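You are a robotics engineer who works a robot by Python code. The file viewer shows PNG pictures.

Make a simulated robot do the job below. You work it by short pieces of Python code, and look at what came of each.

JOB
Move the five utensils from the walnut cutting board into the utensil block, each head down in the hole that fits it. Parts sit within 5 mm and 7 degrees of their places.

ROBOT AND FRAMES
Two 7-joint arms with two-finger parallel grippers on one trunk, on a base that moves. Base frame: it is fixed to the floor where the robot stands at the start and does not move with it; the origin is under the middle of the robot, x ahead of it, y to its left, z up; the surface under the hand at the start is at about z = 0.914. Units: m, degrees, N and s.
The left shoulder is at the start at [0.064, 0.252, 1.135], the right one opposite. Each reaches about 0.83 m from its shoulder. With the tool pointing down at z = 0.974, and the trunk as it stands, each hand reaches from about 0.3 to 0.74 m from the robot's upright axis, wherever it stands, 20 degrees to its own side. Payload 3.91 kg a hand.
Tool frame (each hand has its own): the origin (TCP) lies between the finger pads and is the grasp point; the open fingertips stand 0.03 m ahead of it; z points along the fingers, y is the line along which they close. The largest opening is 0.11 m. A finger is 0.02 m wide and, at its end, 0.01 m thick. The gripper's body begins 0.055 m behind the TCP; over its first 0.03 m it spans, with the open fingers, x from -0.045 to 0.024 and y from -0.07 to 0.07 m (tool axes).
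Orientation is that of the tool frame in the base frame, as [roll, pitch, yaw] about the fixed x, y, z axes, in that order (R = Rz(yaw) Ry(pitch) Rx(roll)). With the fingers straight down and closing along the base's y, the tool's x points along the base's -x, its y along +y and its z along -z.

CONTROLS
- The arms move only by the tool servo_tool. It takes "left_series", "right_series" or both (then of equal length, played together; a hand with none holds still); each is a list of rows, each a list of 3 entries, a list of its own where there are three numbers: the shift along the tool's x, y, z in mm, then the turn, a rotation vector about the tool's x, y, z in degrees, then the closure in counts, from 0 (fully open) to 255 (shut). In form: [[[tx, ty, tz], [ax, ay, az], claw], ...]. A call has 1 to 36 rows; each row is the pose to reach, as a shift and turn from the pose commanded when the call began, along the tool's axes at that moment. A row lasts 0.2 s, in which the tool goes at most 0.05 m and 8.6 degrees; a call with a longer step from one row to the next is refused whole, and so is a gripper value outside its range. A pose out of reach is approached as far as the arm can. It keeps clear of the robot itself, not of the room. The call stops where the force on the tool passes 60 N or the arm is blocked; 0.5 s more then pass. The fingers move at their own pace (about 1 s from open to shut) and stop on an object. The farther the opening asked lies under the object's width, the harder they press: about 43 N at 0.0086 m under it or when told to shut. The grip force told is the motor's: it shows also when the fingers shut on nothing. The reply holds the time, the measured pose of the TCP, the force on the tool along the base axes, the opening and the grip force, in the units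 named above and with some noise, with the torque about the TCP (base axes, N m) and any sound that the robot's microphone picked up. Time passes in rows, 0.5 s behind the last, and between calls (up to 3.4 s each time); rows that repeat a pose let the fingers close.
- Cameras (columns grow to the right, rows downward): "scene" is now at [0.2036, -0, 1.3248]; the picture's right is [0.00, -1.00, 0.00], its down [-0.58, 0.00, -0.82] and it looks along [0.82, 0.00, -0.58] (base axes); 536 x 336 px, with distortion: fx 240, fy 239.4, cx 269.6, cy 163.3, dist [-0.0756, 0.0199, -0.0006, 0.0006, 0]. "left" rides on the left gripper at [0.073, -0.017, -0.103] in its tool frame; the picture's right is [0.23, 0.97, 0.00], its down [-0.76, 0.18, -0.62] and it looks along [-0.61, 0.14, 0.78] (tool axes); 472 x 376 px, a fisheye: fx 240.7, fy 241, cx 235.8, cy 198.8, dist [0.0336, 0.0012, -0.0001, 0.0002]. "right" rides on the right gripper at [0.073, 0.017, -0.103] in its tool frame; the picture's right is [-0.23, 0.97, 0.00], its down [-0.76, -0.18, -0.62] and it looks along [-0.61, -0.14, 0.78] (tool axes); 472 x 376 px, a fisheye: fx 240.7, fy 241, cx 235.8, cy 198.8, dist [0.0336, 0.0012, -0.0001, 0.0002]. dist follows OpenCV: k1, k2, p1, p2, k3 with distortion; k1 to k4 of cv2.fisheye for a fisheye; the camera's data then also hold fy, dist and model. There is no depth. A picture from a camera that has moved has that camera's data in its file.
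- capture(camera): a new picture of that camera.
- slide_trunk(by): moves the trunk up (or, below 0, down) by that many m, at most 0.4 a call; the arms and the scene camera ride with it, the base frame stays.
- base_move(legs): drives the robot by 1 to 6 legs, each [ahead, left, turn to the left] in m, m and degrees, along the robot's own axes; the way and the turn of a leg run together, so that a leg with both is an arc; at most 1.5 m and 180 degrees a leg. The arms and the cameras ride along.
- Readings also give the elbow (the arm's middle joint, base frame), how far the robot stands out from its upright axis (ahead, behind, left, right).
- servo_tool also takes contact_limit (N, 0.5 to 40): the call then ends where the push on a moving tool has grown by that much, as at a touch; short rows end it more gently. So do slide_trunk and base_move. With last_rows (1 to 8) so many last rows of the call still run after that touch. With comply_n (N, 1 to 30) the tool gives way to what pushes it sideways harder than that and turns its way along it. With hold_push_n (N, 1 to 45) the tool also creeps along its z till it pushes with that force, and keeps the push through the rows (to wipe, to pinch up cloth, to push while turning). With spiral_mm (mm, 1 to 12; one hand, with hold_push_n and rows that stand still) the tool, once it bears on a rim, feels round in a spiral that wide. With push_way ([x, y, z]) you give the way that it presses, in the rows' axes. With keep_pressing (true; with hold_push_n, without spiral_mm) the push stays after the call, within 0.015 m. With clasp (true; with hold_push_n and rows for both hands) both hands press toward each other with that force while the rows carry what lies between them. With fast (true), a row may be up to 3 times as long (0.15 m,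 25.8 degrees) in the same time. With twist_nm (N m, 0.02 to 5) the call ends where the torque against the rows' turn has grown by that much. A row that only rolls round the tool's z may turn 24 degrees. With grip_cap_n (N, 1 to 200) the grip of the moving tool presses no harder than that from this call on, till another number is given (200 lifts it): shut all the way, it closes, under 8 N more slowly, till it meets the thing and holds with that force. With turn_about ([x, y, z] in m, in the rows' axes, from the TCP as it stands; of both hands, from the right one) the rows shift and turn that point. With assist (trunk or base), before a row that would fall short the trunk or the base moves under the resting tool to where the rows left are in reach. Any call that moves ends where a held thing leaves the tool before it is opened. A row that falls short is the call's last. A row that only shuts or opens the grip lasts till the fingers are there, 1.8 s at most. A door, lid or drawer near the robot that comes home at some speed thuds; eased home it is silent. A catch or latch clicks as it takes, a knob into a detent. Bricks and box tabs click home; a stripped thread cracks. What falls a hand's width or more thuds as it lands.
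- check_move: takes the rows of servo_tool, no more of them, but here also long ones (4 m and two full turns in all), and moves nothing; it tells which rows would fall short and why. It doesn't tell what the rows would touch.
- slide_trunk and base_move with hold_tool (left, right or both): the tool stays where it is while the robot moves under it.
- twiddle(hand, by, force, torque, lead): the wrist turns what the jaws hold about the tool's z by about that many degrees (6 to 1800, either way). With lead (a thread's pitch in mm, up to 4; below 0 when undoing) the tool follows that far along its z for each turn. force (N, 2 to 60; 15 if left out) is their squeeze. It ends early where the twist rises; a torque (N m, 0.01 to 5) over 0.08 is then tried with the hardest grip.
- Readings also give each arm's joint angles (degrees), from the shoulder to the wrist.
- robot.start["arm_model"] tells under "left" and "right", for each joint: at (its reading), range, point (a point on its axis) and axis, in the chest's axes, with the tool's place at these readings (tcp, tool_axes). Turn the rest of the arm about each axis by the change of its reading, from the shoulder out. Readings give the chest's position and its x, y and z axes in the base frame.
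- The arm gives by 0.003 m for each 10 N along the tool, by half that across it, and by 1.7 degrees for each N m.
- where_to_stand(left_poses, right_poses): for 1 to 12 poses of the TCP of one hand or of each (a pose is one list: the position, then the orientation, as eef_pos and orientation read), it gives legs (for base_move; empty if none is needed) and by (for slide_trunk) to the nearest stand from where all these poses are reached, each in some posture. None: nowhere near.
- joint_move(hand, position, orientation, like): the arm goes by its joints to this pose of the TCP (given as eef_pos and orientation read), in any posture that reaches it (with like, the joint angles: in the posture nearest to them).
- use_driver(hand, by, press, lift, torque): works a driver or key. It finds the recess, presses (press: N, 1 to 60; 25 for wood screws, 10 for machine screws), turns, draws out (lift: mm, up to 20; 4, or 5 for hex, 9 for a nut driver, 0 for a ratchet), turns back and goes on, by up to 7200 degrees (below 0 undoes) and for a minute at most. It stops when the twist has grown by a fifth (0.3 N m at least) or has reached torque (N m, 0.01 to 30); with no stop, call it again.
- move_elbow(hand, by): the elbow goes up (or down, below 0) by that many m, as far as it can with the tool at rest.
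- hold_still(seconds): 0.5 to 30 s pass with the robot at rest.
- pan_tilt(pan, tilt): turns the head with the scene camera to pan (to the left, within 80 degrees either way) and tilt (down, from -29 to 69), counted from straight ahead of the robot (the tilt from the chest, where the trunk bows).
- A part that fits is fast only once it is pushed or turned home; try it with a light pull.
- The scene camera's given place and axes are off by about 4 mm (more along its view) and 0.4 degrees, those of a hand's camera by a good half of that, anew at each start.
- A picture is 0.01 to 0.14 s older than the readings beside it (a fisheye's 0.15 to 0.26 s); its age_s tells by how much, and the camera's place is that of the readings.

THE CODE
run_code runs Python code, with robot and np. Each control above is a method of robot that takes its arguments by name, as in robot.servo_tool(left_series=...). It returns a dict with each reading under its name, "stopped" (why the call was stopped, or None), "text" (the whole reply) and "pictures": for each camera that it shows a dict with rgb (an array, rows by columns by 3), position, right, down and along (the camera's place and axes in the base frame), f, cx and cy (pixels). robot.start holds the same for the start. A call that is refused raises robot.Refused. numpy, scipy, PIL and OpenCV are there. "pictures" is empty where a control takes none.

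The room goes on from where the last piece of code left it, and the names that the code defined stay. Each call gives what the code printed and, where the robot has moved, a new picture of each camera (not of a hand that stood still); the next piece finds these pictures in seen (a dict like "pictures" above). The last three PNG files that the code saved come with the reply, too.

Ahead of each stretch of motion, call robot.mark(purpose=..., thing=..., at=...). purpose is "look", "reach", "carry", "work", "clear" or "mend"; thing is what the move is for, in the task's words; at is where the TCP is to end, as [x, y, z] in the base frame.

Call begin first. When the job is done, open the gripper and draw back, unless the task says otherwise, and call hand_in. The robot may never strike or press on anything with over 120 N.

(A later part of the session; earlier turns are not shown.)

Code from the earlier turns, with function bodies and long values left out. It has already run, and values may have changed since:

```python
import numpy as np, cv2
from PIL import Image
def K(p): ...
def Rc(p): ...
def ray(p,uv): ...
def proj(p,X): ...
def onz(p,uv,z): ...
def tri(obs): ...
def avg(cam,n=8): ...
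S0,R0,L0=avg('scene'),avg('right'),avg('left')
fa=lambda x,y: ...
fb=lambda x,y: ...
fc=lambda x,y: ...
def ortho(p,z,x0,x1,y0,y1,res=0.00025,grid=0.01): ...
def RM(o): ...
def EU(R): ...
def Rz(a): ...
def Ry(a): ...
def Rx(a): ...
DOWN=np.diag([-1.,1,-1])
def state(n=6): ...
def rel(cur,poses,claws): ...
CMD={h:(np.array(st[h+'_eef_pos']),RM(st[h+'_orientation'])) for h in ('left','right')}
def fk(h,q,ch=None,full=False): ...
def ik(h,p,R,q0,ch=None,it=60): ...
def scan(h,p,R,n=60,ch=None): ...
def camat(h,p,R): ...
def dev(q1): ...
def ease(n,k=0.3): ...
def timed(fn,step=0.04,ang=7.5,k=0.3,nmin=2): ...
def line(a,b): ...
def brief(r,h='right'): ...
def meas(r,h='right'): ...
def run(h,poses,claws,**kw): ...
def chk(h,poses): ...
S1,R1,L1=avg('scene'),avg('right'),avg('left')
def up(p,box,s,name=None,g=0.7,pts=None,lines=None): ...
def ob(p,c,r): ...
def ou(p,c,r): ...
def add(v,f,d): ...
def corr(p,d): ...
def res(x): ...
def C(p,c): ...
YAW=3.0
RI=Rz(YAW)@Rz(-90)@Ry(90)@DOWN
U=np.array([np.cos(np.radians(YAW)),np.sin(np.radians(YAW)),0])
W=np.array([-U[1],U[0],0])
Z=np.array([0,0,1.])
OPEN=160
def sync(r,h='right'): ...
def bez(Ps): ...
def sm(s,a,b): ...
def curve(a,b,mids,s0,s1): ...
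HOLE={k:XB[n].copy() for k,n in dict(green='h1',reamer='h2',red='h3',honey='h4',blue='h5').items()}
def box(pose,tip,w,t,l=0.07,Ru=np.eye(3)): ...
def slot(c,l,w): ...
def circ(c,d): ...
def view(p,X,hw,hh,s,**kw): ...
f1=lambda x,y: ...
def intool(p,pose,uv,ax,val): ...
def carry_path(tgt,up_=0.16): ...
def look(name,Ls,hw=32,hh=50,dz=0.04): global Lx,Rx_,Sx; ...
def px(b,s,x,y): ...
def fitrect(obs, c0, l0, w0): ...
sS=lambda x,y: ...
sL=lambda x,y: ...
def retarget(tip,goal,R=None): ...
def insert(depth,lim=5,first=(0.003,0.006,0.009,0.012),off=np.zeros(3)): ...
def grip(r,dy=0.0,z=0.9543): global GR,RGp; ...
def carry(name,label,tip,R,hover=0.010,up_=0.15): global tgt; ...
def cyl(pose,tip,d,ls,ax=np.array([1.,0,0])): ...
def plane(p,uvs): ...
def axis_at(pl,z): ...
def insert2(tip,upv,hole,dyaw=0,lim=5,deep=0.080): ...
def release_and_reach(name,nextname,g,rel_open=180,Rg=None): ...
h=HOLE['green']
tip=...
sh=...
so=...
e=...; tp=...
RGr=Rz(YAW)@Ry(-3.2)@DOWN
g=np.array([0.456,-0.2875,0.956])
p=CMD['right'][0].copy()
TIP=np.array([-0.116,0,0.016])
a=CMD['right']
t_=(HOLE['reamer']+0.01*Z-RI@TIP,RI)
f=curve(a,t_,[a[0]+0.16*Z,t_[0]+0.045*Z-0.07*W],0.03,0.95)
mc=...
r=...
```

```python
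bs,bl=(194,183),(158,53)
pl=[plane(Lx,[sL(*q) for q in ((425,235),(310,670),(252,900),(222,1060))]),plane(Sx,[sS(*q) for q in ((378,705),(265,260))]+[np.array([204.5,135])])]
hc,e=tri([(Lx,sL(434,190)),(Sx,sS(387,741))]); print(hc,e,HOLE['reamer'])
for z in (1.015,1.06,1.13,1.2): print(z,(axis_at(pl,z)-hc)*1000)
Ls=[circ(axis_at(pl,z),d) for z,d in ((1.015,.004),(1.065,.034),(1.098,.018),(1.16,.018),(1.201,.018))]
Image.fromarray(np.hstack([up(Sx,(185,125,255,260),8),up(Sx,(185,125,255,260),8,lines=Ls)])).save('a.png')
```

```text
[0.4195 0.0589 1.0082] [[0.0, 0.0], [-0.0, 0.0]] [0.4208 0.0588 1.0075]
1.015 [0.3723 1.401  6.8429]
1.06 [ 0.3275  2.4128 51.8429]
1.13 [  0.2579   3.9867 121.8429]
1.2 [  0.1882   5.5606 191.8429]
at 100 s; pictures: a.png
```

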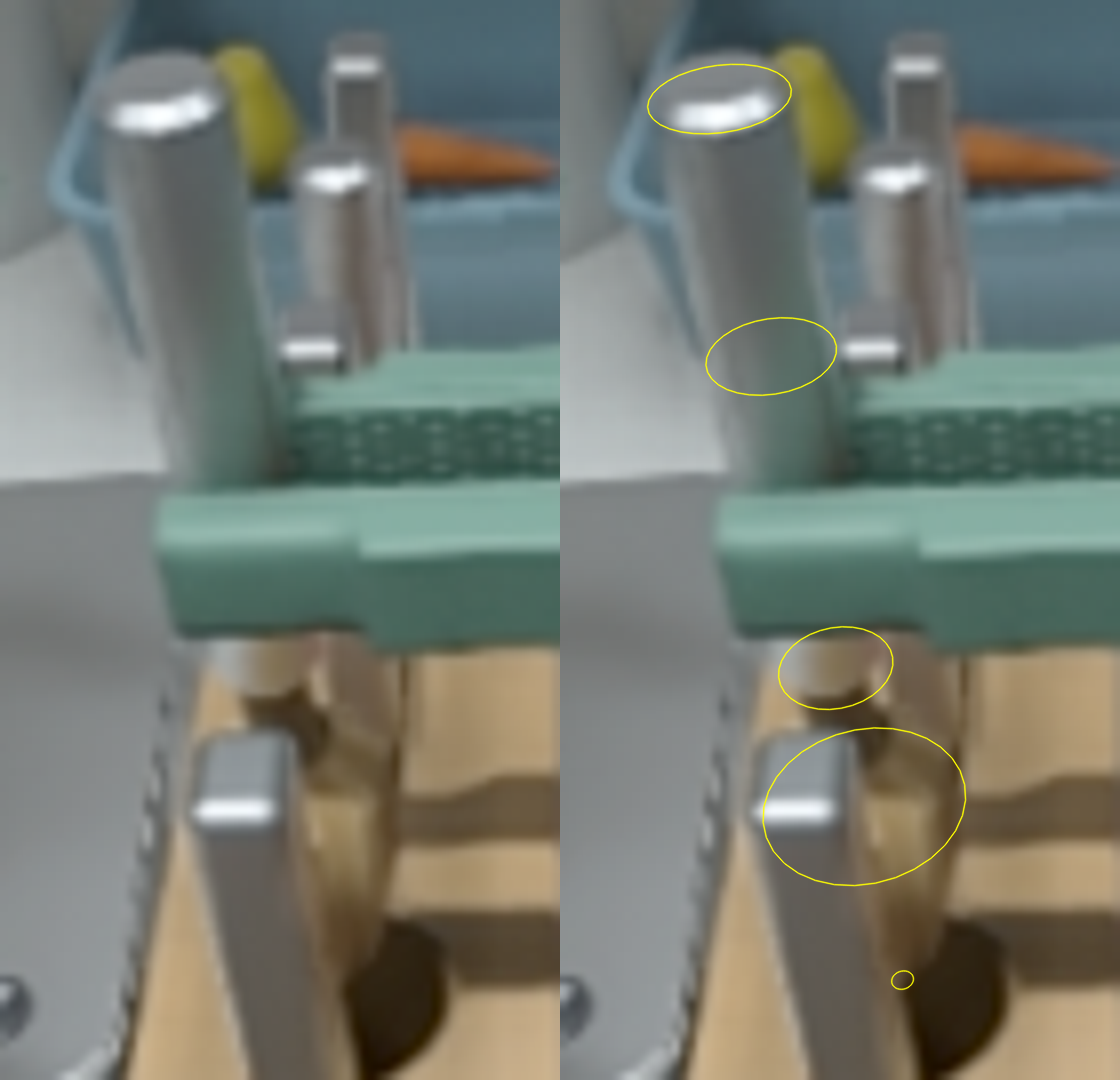

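```python
CMD['right']=line(CMD['right'],meas(r))(0.5)
tip=axis_at(pl,1.015)+0.0003*W; upv=axis_at(pl,1.15)-axis_at(pl,1.015); upv=0.75*upv/np.linalg.norm(upv)+0.25*Z
r=insert2(tip,upv,hc,deep=0.083)
look('reamer',[circ(hc,0.037)])
```

```text
24 rows: every row is in reach
t 105.6 stop: stopped in row 23 (right hand): the force on the tool changed by as much as was asked; the commanded pose now lies on the row's line, as far along as the tool got | pos [0.4202, 0.0395, 1.0522] ori [20.8, -89.5, -107.7] F [-0.5, 0.1, -0.7] T [0.03, 0.02, -0.02] w 0.0165 43.6 q [88.1, 37.6, -70.7, 116.3, -44.9, 22.3, -63.6] elb [0.3143, -0.4331, 1.0059]
   right joints allow a turn about the tool's z of [330.0, -130.0]
   stopped in row 23 (right hand) the force on the tool changed by as much as was asked; the commanded pose now lies on the row's line, as far along as the tool got
   err mm [-0.5 -0.4  9.9] deg [-0.4  -0.16  0.05]
depth 0.0730677313859307
box [194, 183, 258, 283] s 11
box [194, 183, 258, 283] s 11
box [158, 53, 222, 153] s 11
box [158, 53, 222, 153] s 11
at 106 s; pictures: scene, right, a.png, b.png
```

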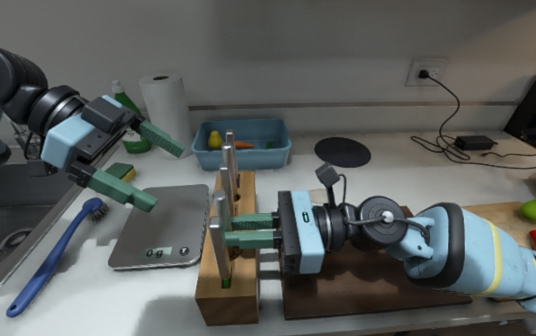

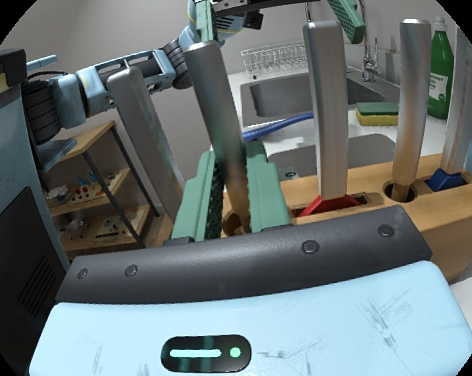

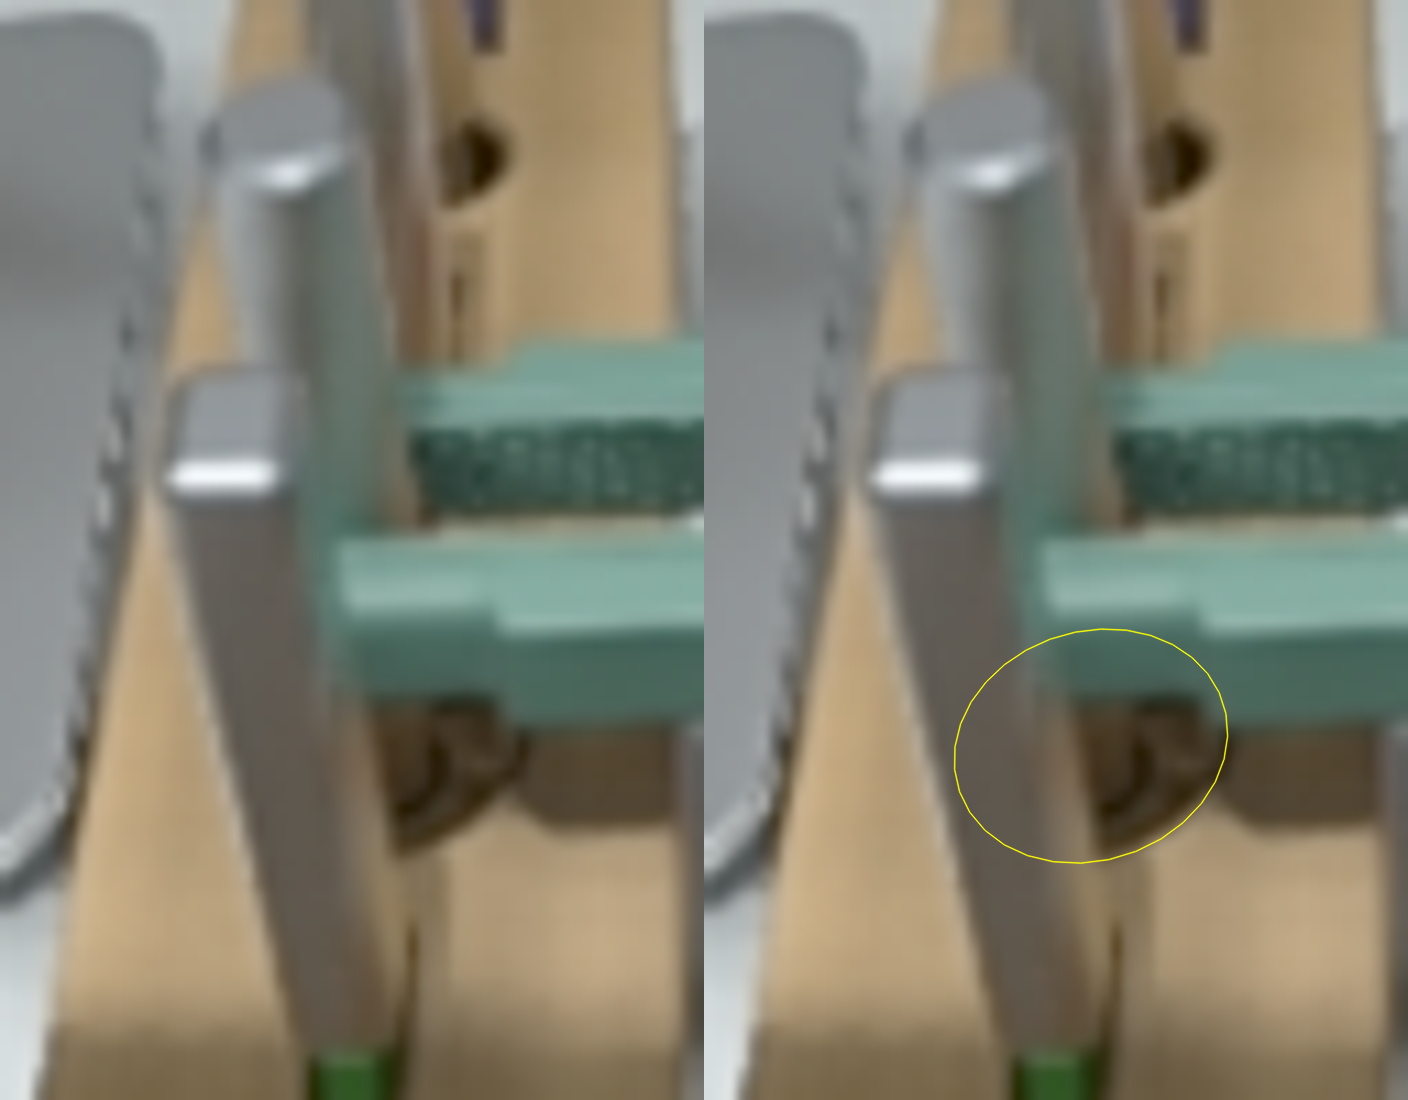

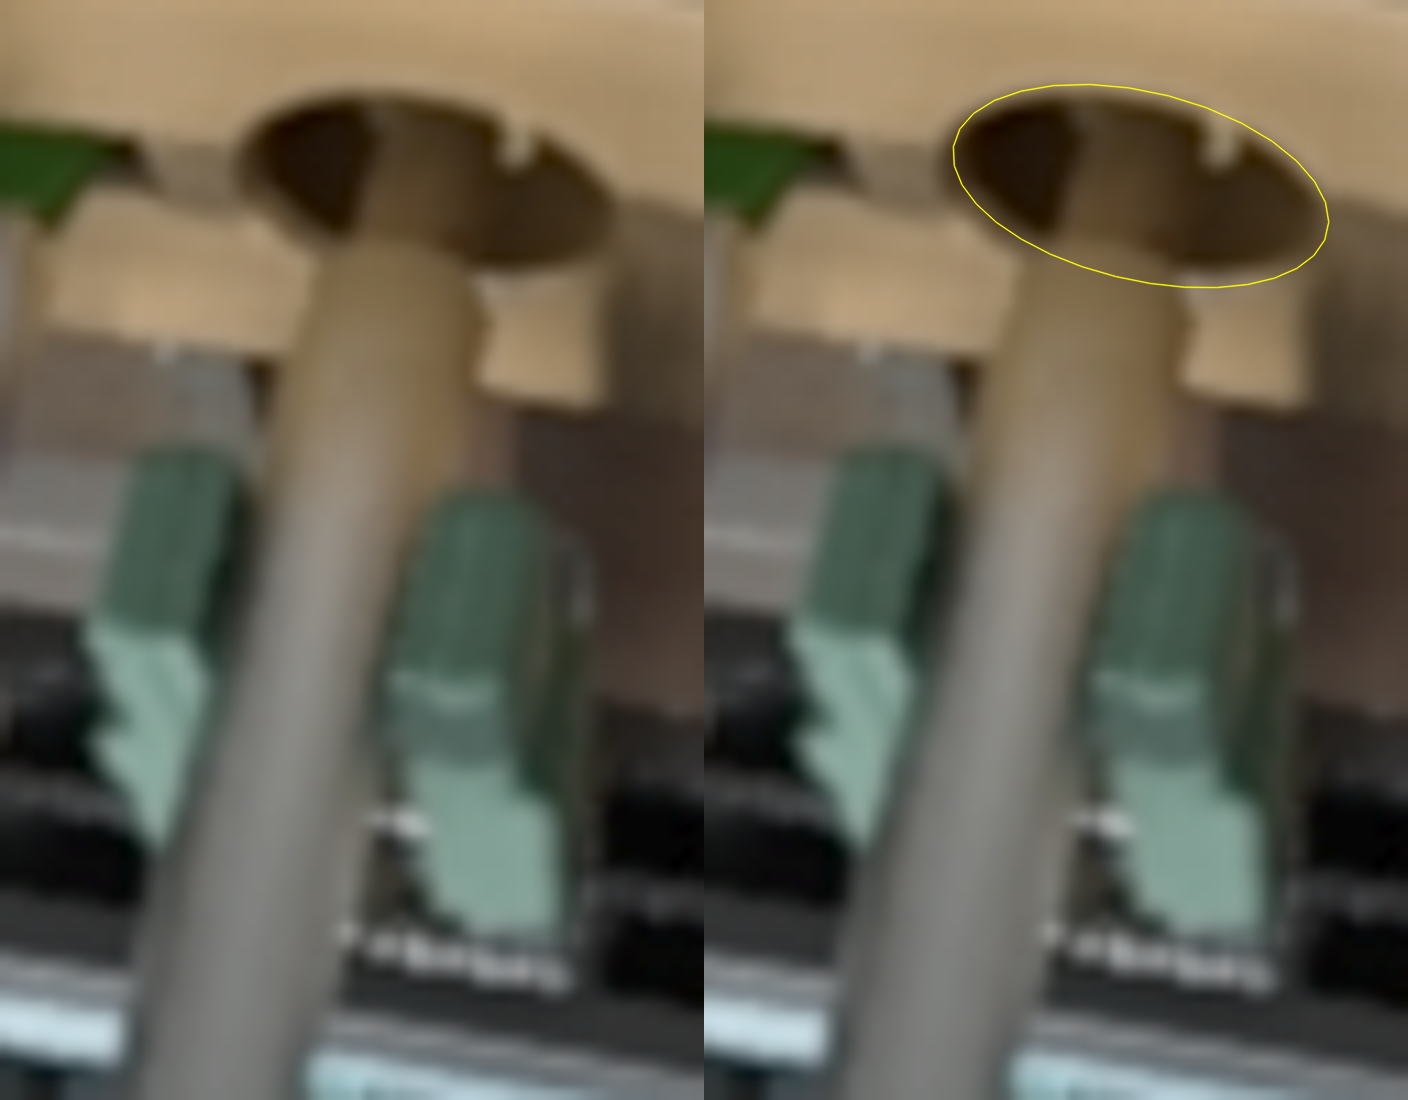

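```python
p1,R=CMD['right']; end=(p1-0.14*W+0.07*Z+0.03*U,R)
poses,_=timed(curve((p1,R),end,[p1-0.06*W,p1-0.11*W+0.02*Z],0,1),step=0.03)
poses+=[poses[-1]]
if chk('right',poses):
    robot.mark(purpose='clear',thing='citrus reamer',at=end[0].tolist())
    r=run('right',[(p1,R)],182)
    if r['right_grip_width']<0.025: r=run('right',[(p1,R)],182)
    r=run('right',poses,[182 if (p1-p)@W<0.07 else 0 for p,_ in poses])
    Sx,Lx,Rx_=C(avg('scene'),'scene'),C(avg('left'),'left'),C(avg('right',4),'right')
    Ls=[[HOLE[k]+z*Z for z in np.linspace(0,0.113,8)] for k in HOLE]
    up(Sx,(180,115,280,330),5,'a.png',lines=Ls); up(Lx,(90,30,400,210),5,'b.png',lines=Ls); up(Rx_,(100,30,420,250),4,'c.png',lines=Ls)
```

```text
10 rows: every row is in reach
t 106.1 stop: None | pos [0.4201, 0.0395, 1.0523] ori [21.8, -89.4, -108.7] F [-0.2, -0.5, 1.3] T [-0.02, -0.02, -0.02] w 0.0313 0.1 q [88.1, 37.6, -70.7, 116.3, -44.9, 22.3, -63.6] elb [0.3143, -0.4331, 1.0059]
   left_mean force [0.18, 0.01, -0.17]
   right_mean force [0.17, 0.09, 0.05]
   right joints allow a turn about the tool's z of [330.0, -130.0]
   err mm [-0.6 -0.4  0.1] deg [-0.31 -0.2   0.05]
t 108.3 stop: None | pos [0.4561, -0.0982, 1.1221] ori [11.6, -89.1, -98.7] F [-0.1, 0.0, 0.0] T [0.01, 0.02, 0.01] w 0.1101 0.1 q [87.0, 53.3, -53.9, 113.0, -29.6, 43.0, -66.4] elb [0.2612, -0.5049, 1.0379]
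   right joints allow a turn about the tool's z of [300.0, -130.0]
   err mm [-1.8  0.1 -0.1] deg [ 0.02 -0.14 -0.15]
at 108 s; pictures: scene, right, a.png, b.png, c.png
```

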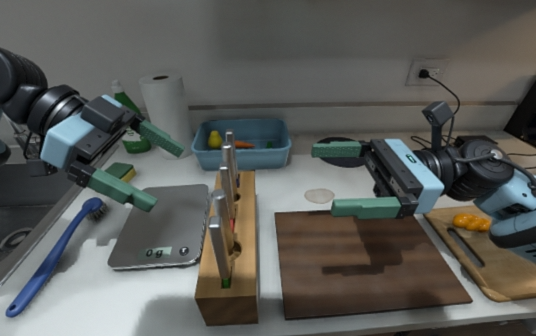

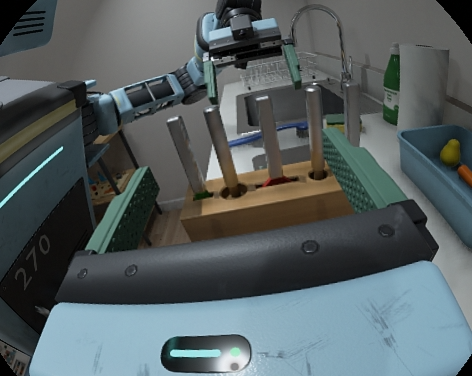

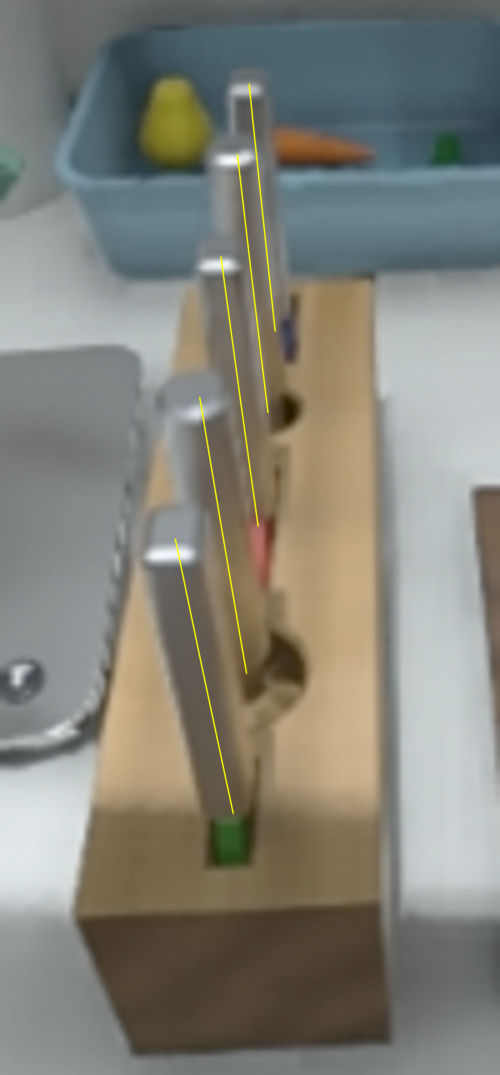

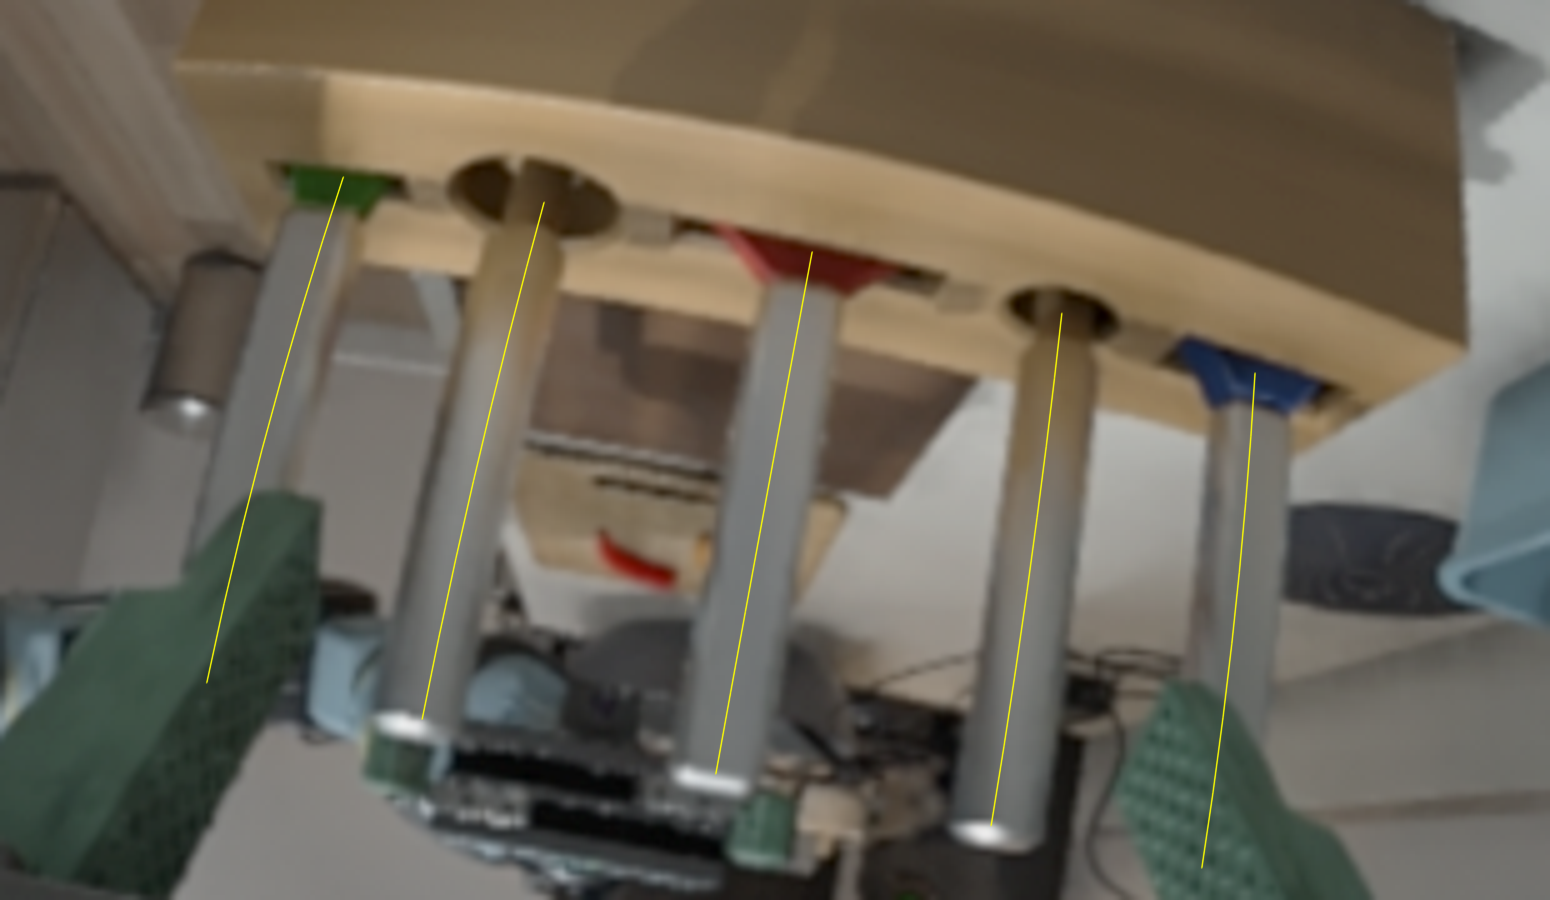

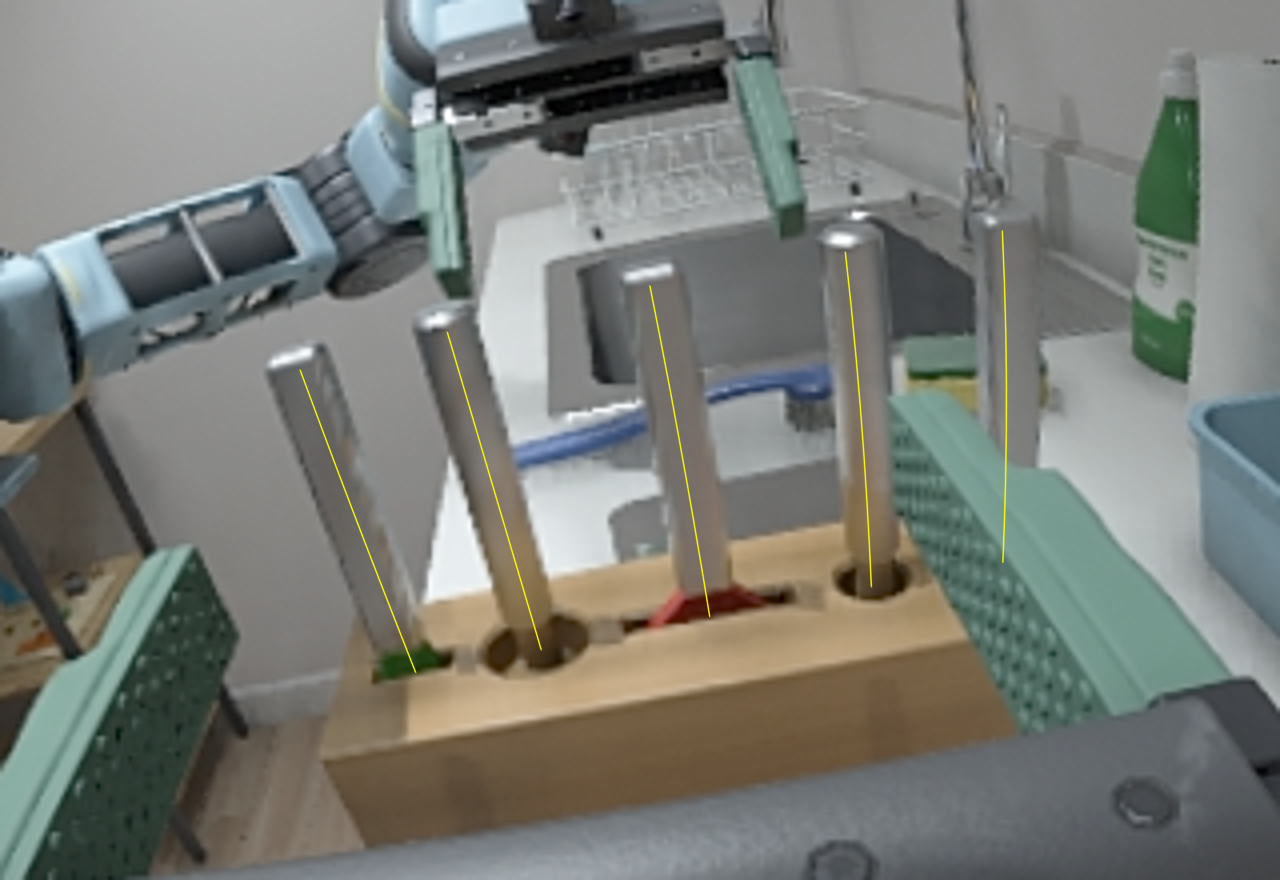

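```python
a=CMD['left']; end=(a[0]+np.array([-0.01,0.07,0.05]),a[1])
poses,_=timed(line(a,end),step=0.03)
if chk('left',poses):
    robot.mark(purpose='clear',thing='utensil block',at=end[0].tolist())
    r=run('left',poses,0)
Sx=avg('scene')
Image.fromarray(np.vstack([up(S1,(0,60,536,336),3),up(Sx,(0,60,536,336),3)])).save('a.png')
```

```text
5 rows: every row is in reach
t 109.7 stop: None | pos [0.4599, 0.235, 1.1808] ori [179.9, 50.0, 90.2] F [1.1, 0.8, 0.5] T [-0.02, 0.01, -0.02] w 0.11 0.1 q [105.4, 57.8, -42.8, 102.5, 125.9, -88.8, -35.5] elb [0.2581, 0.5238, 1.113]
   left joints allow a turn about the tool's z of [150.0, -220.0]
   err mm [-0.1 -0.   0.8] deg [ 0.   -0.06  0.28]
at 110 s; pictures: scene, right, left, a.png
```

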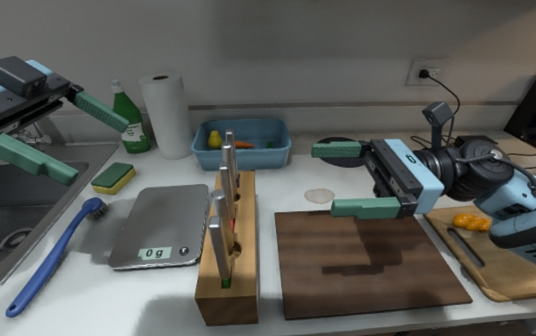

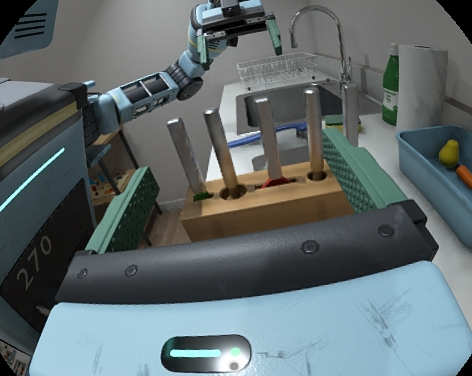

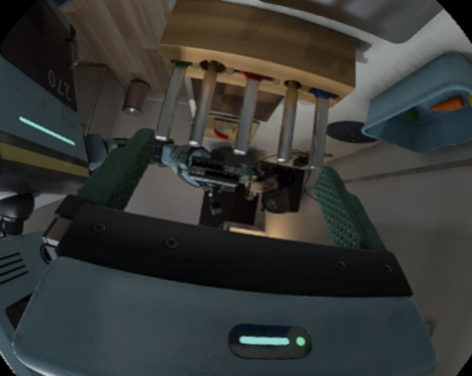

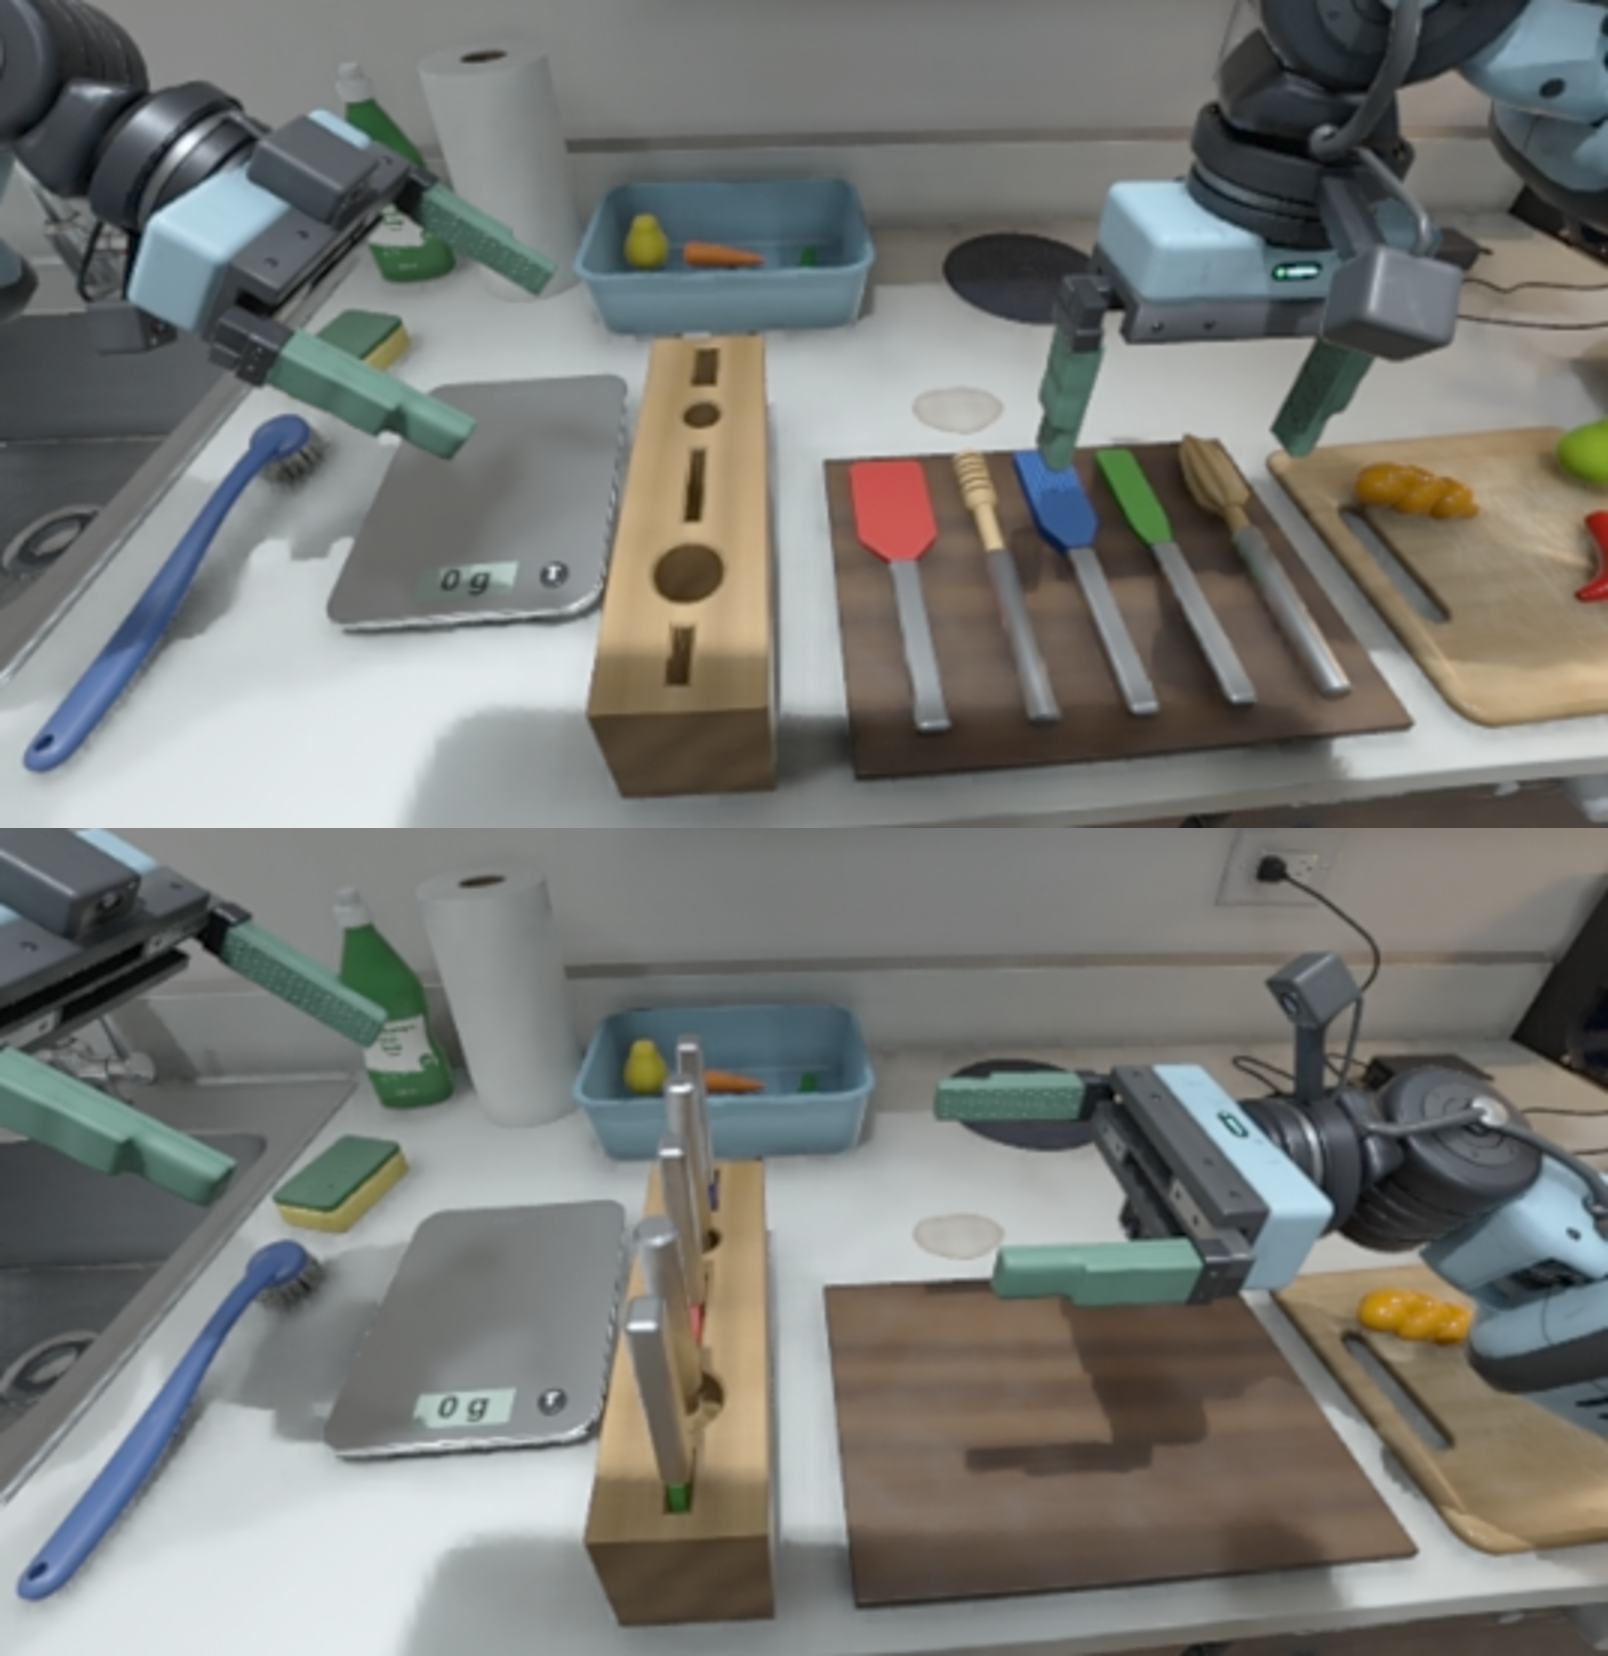

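Request:
hand_in()

```text
Handed in.
```

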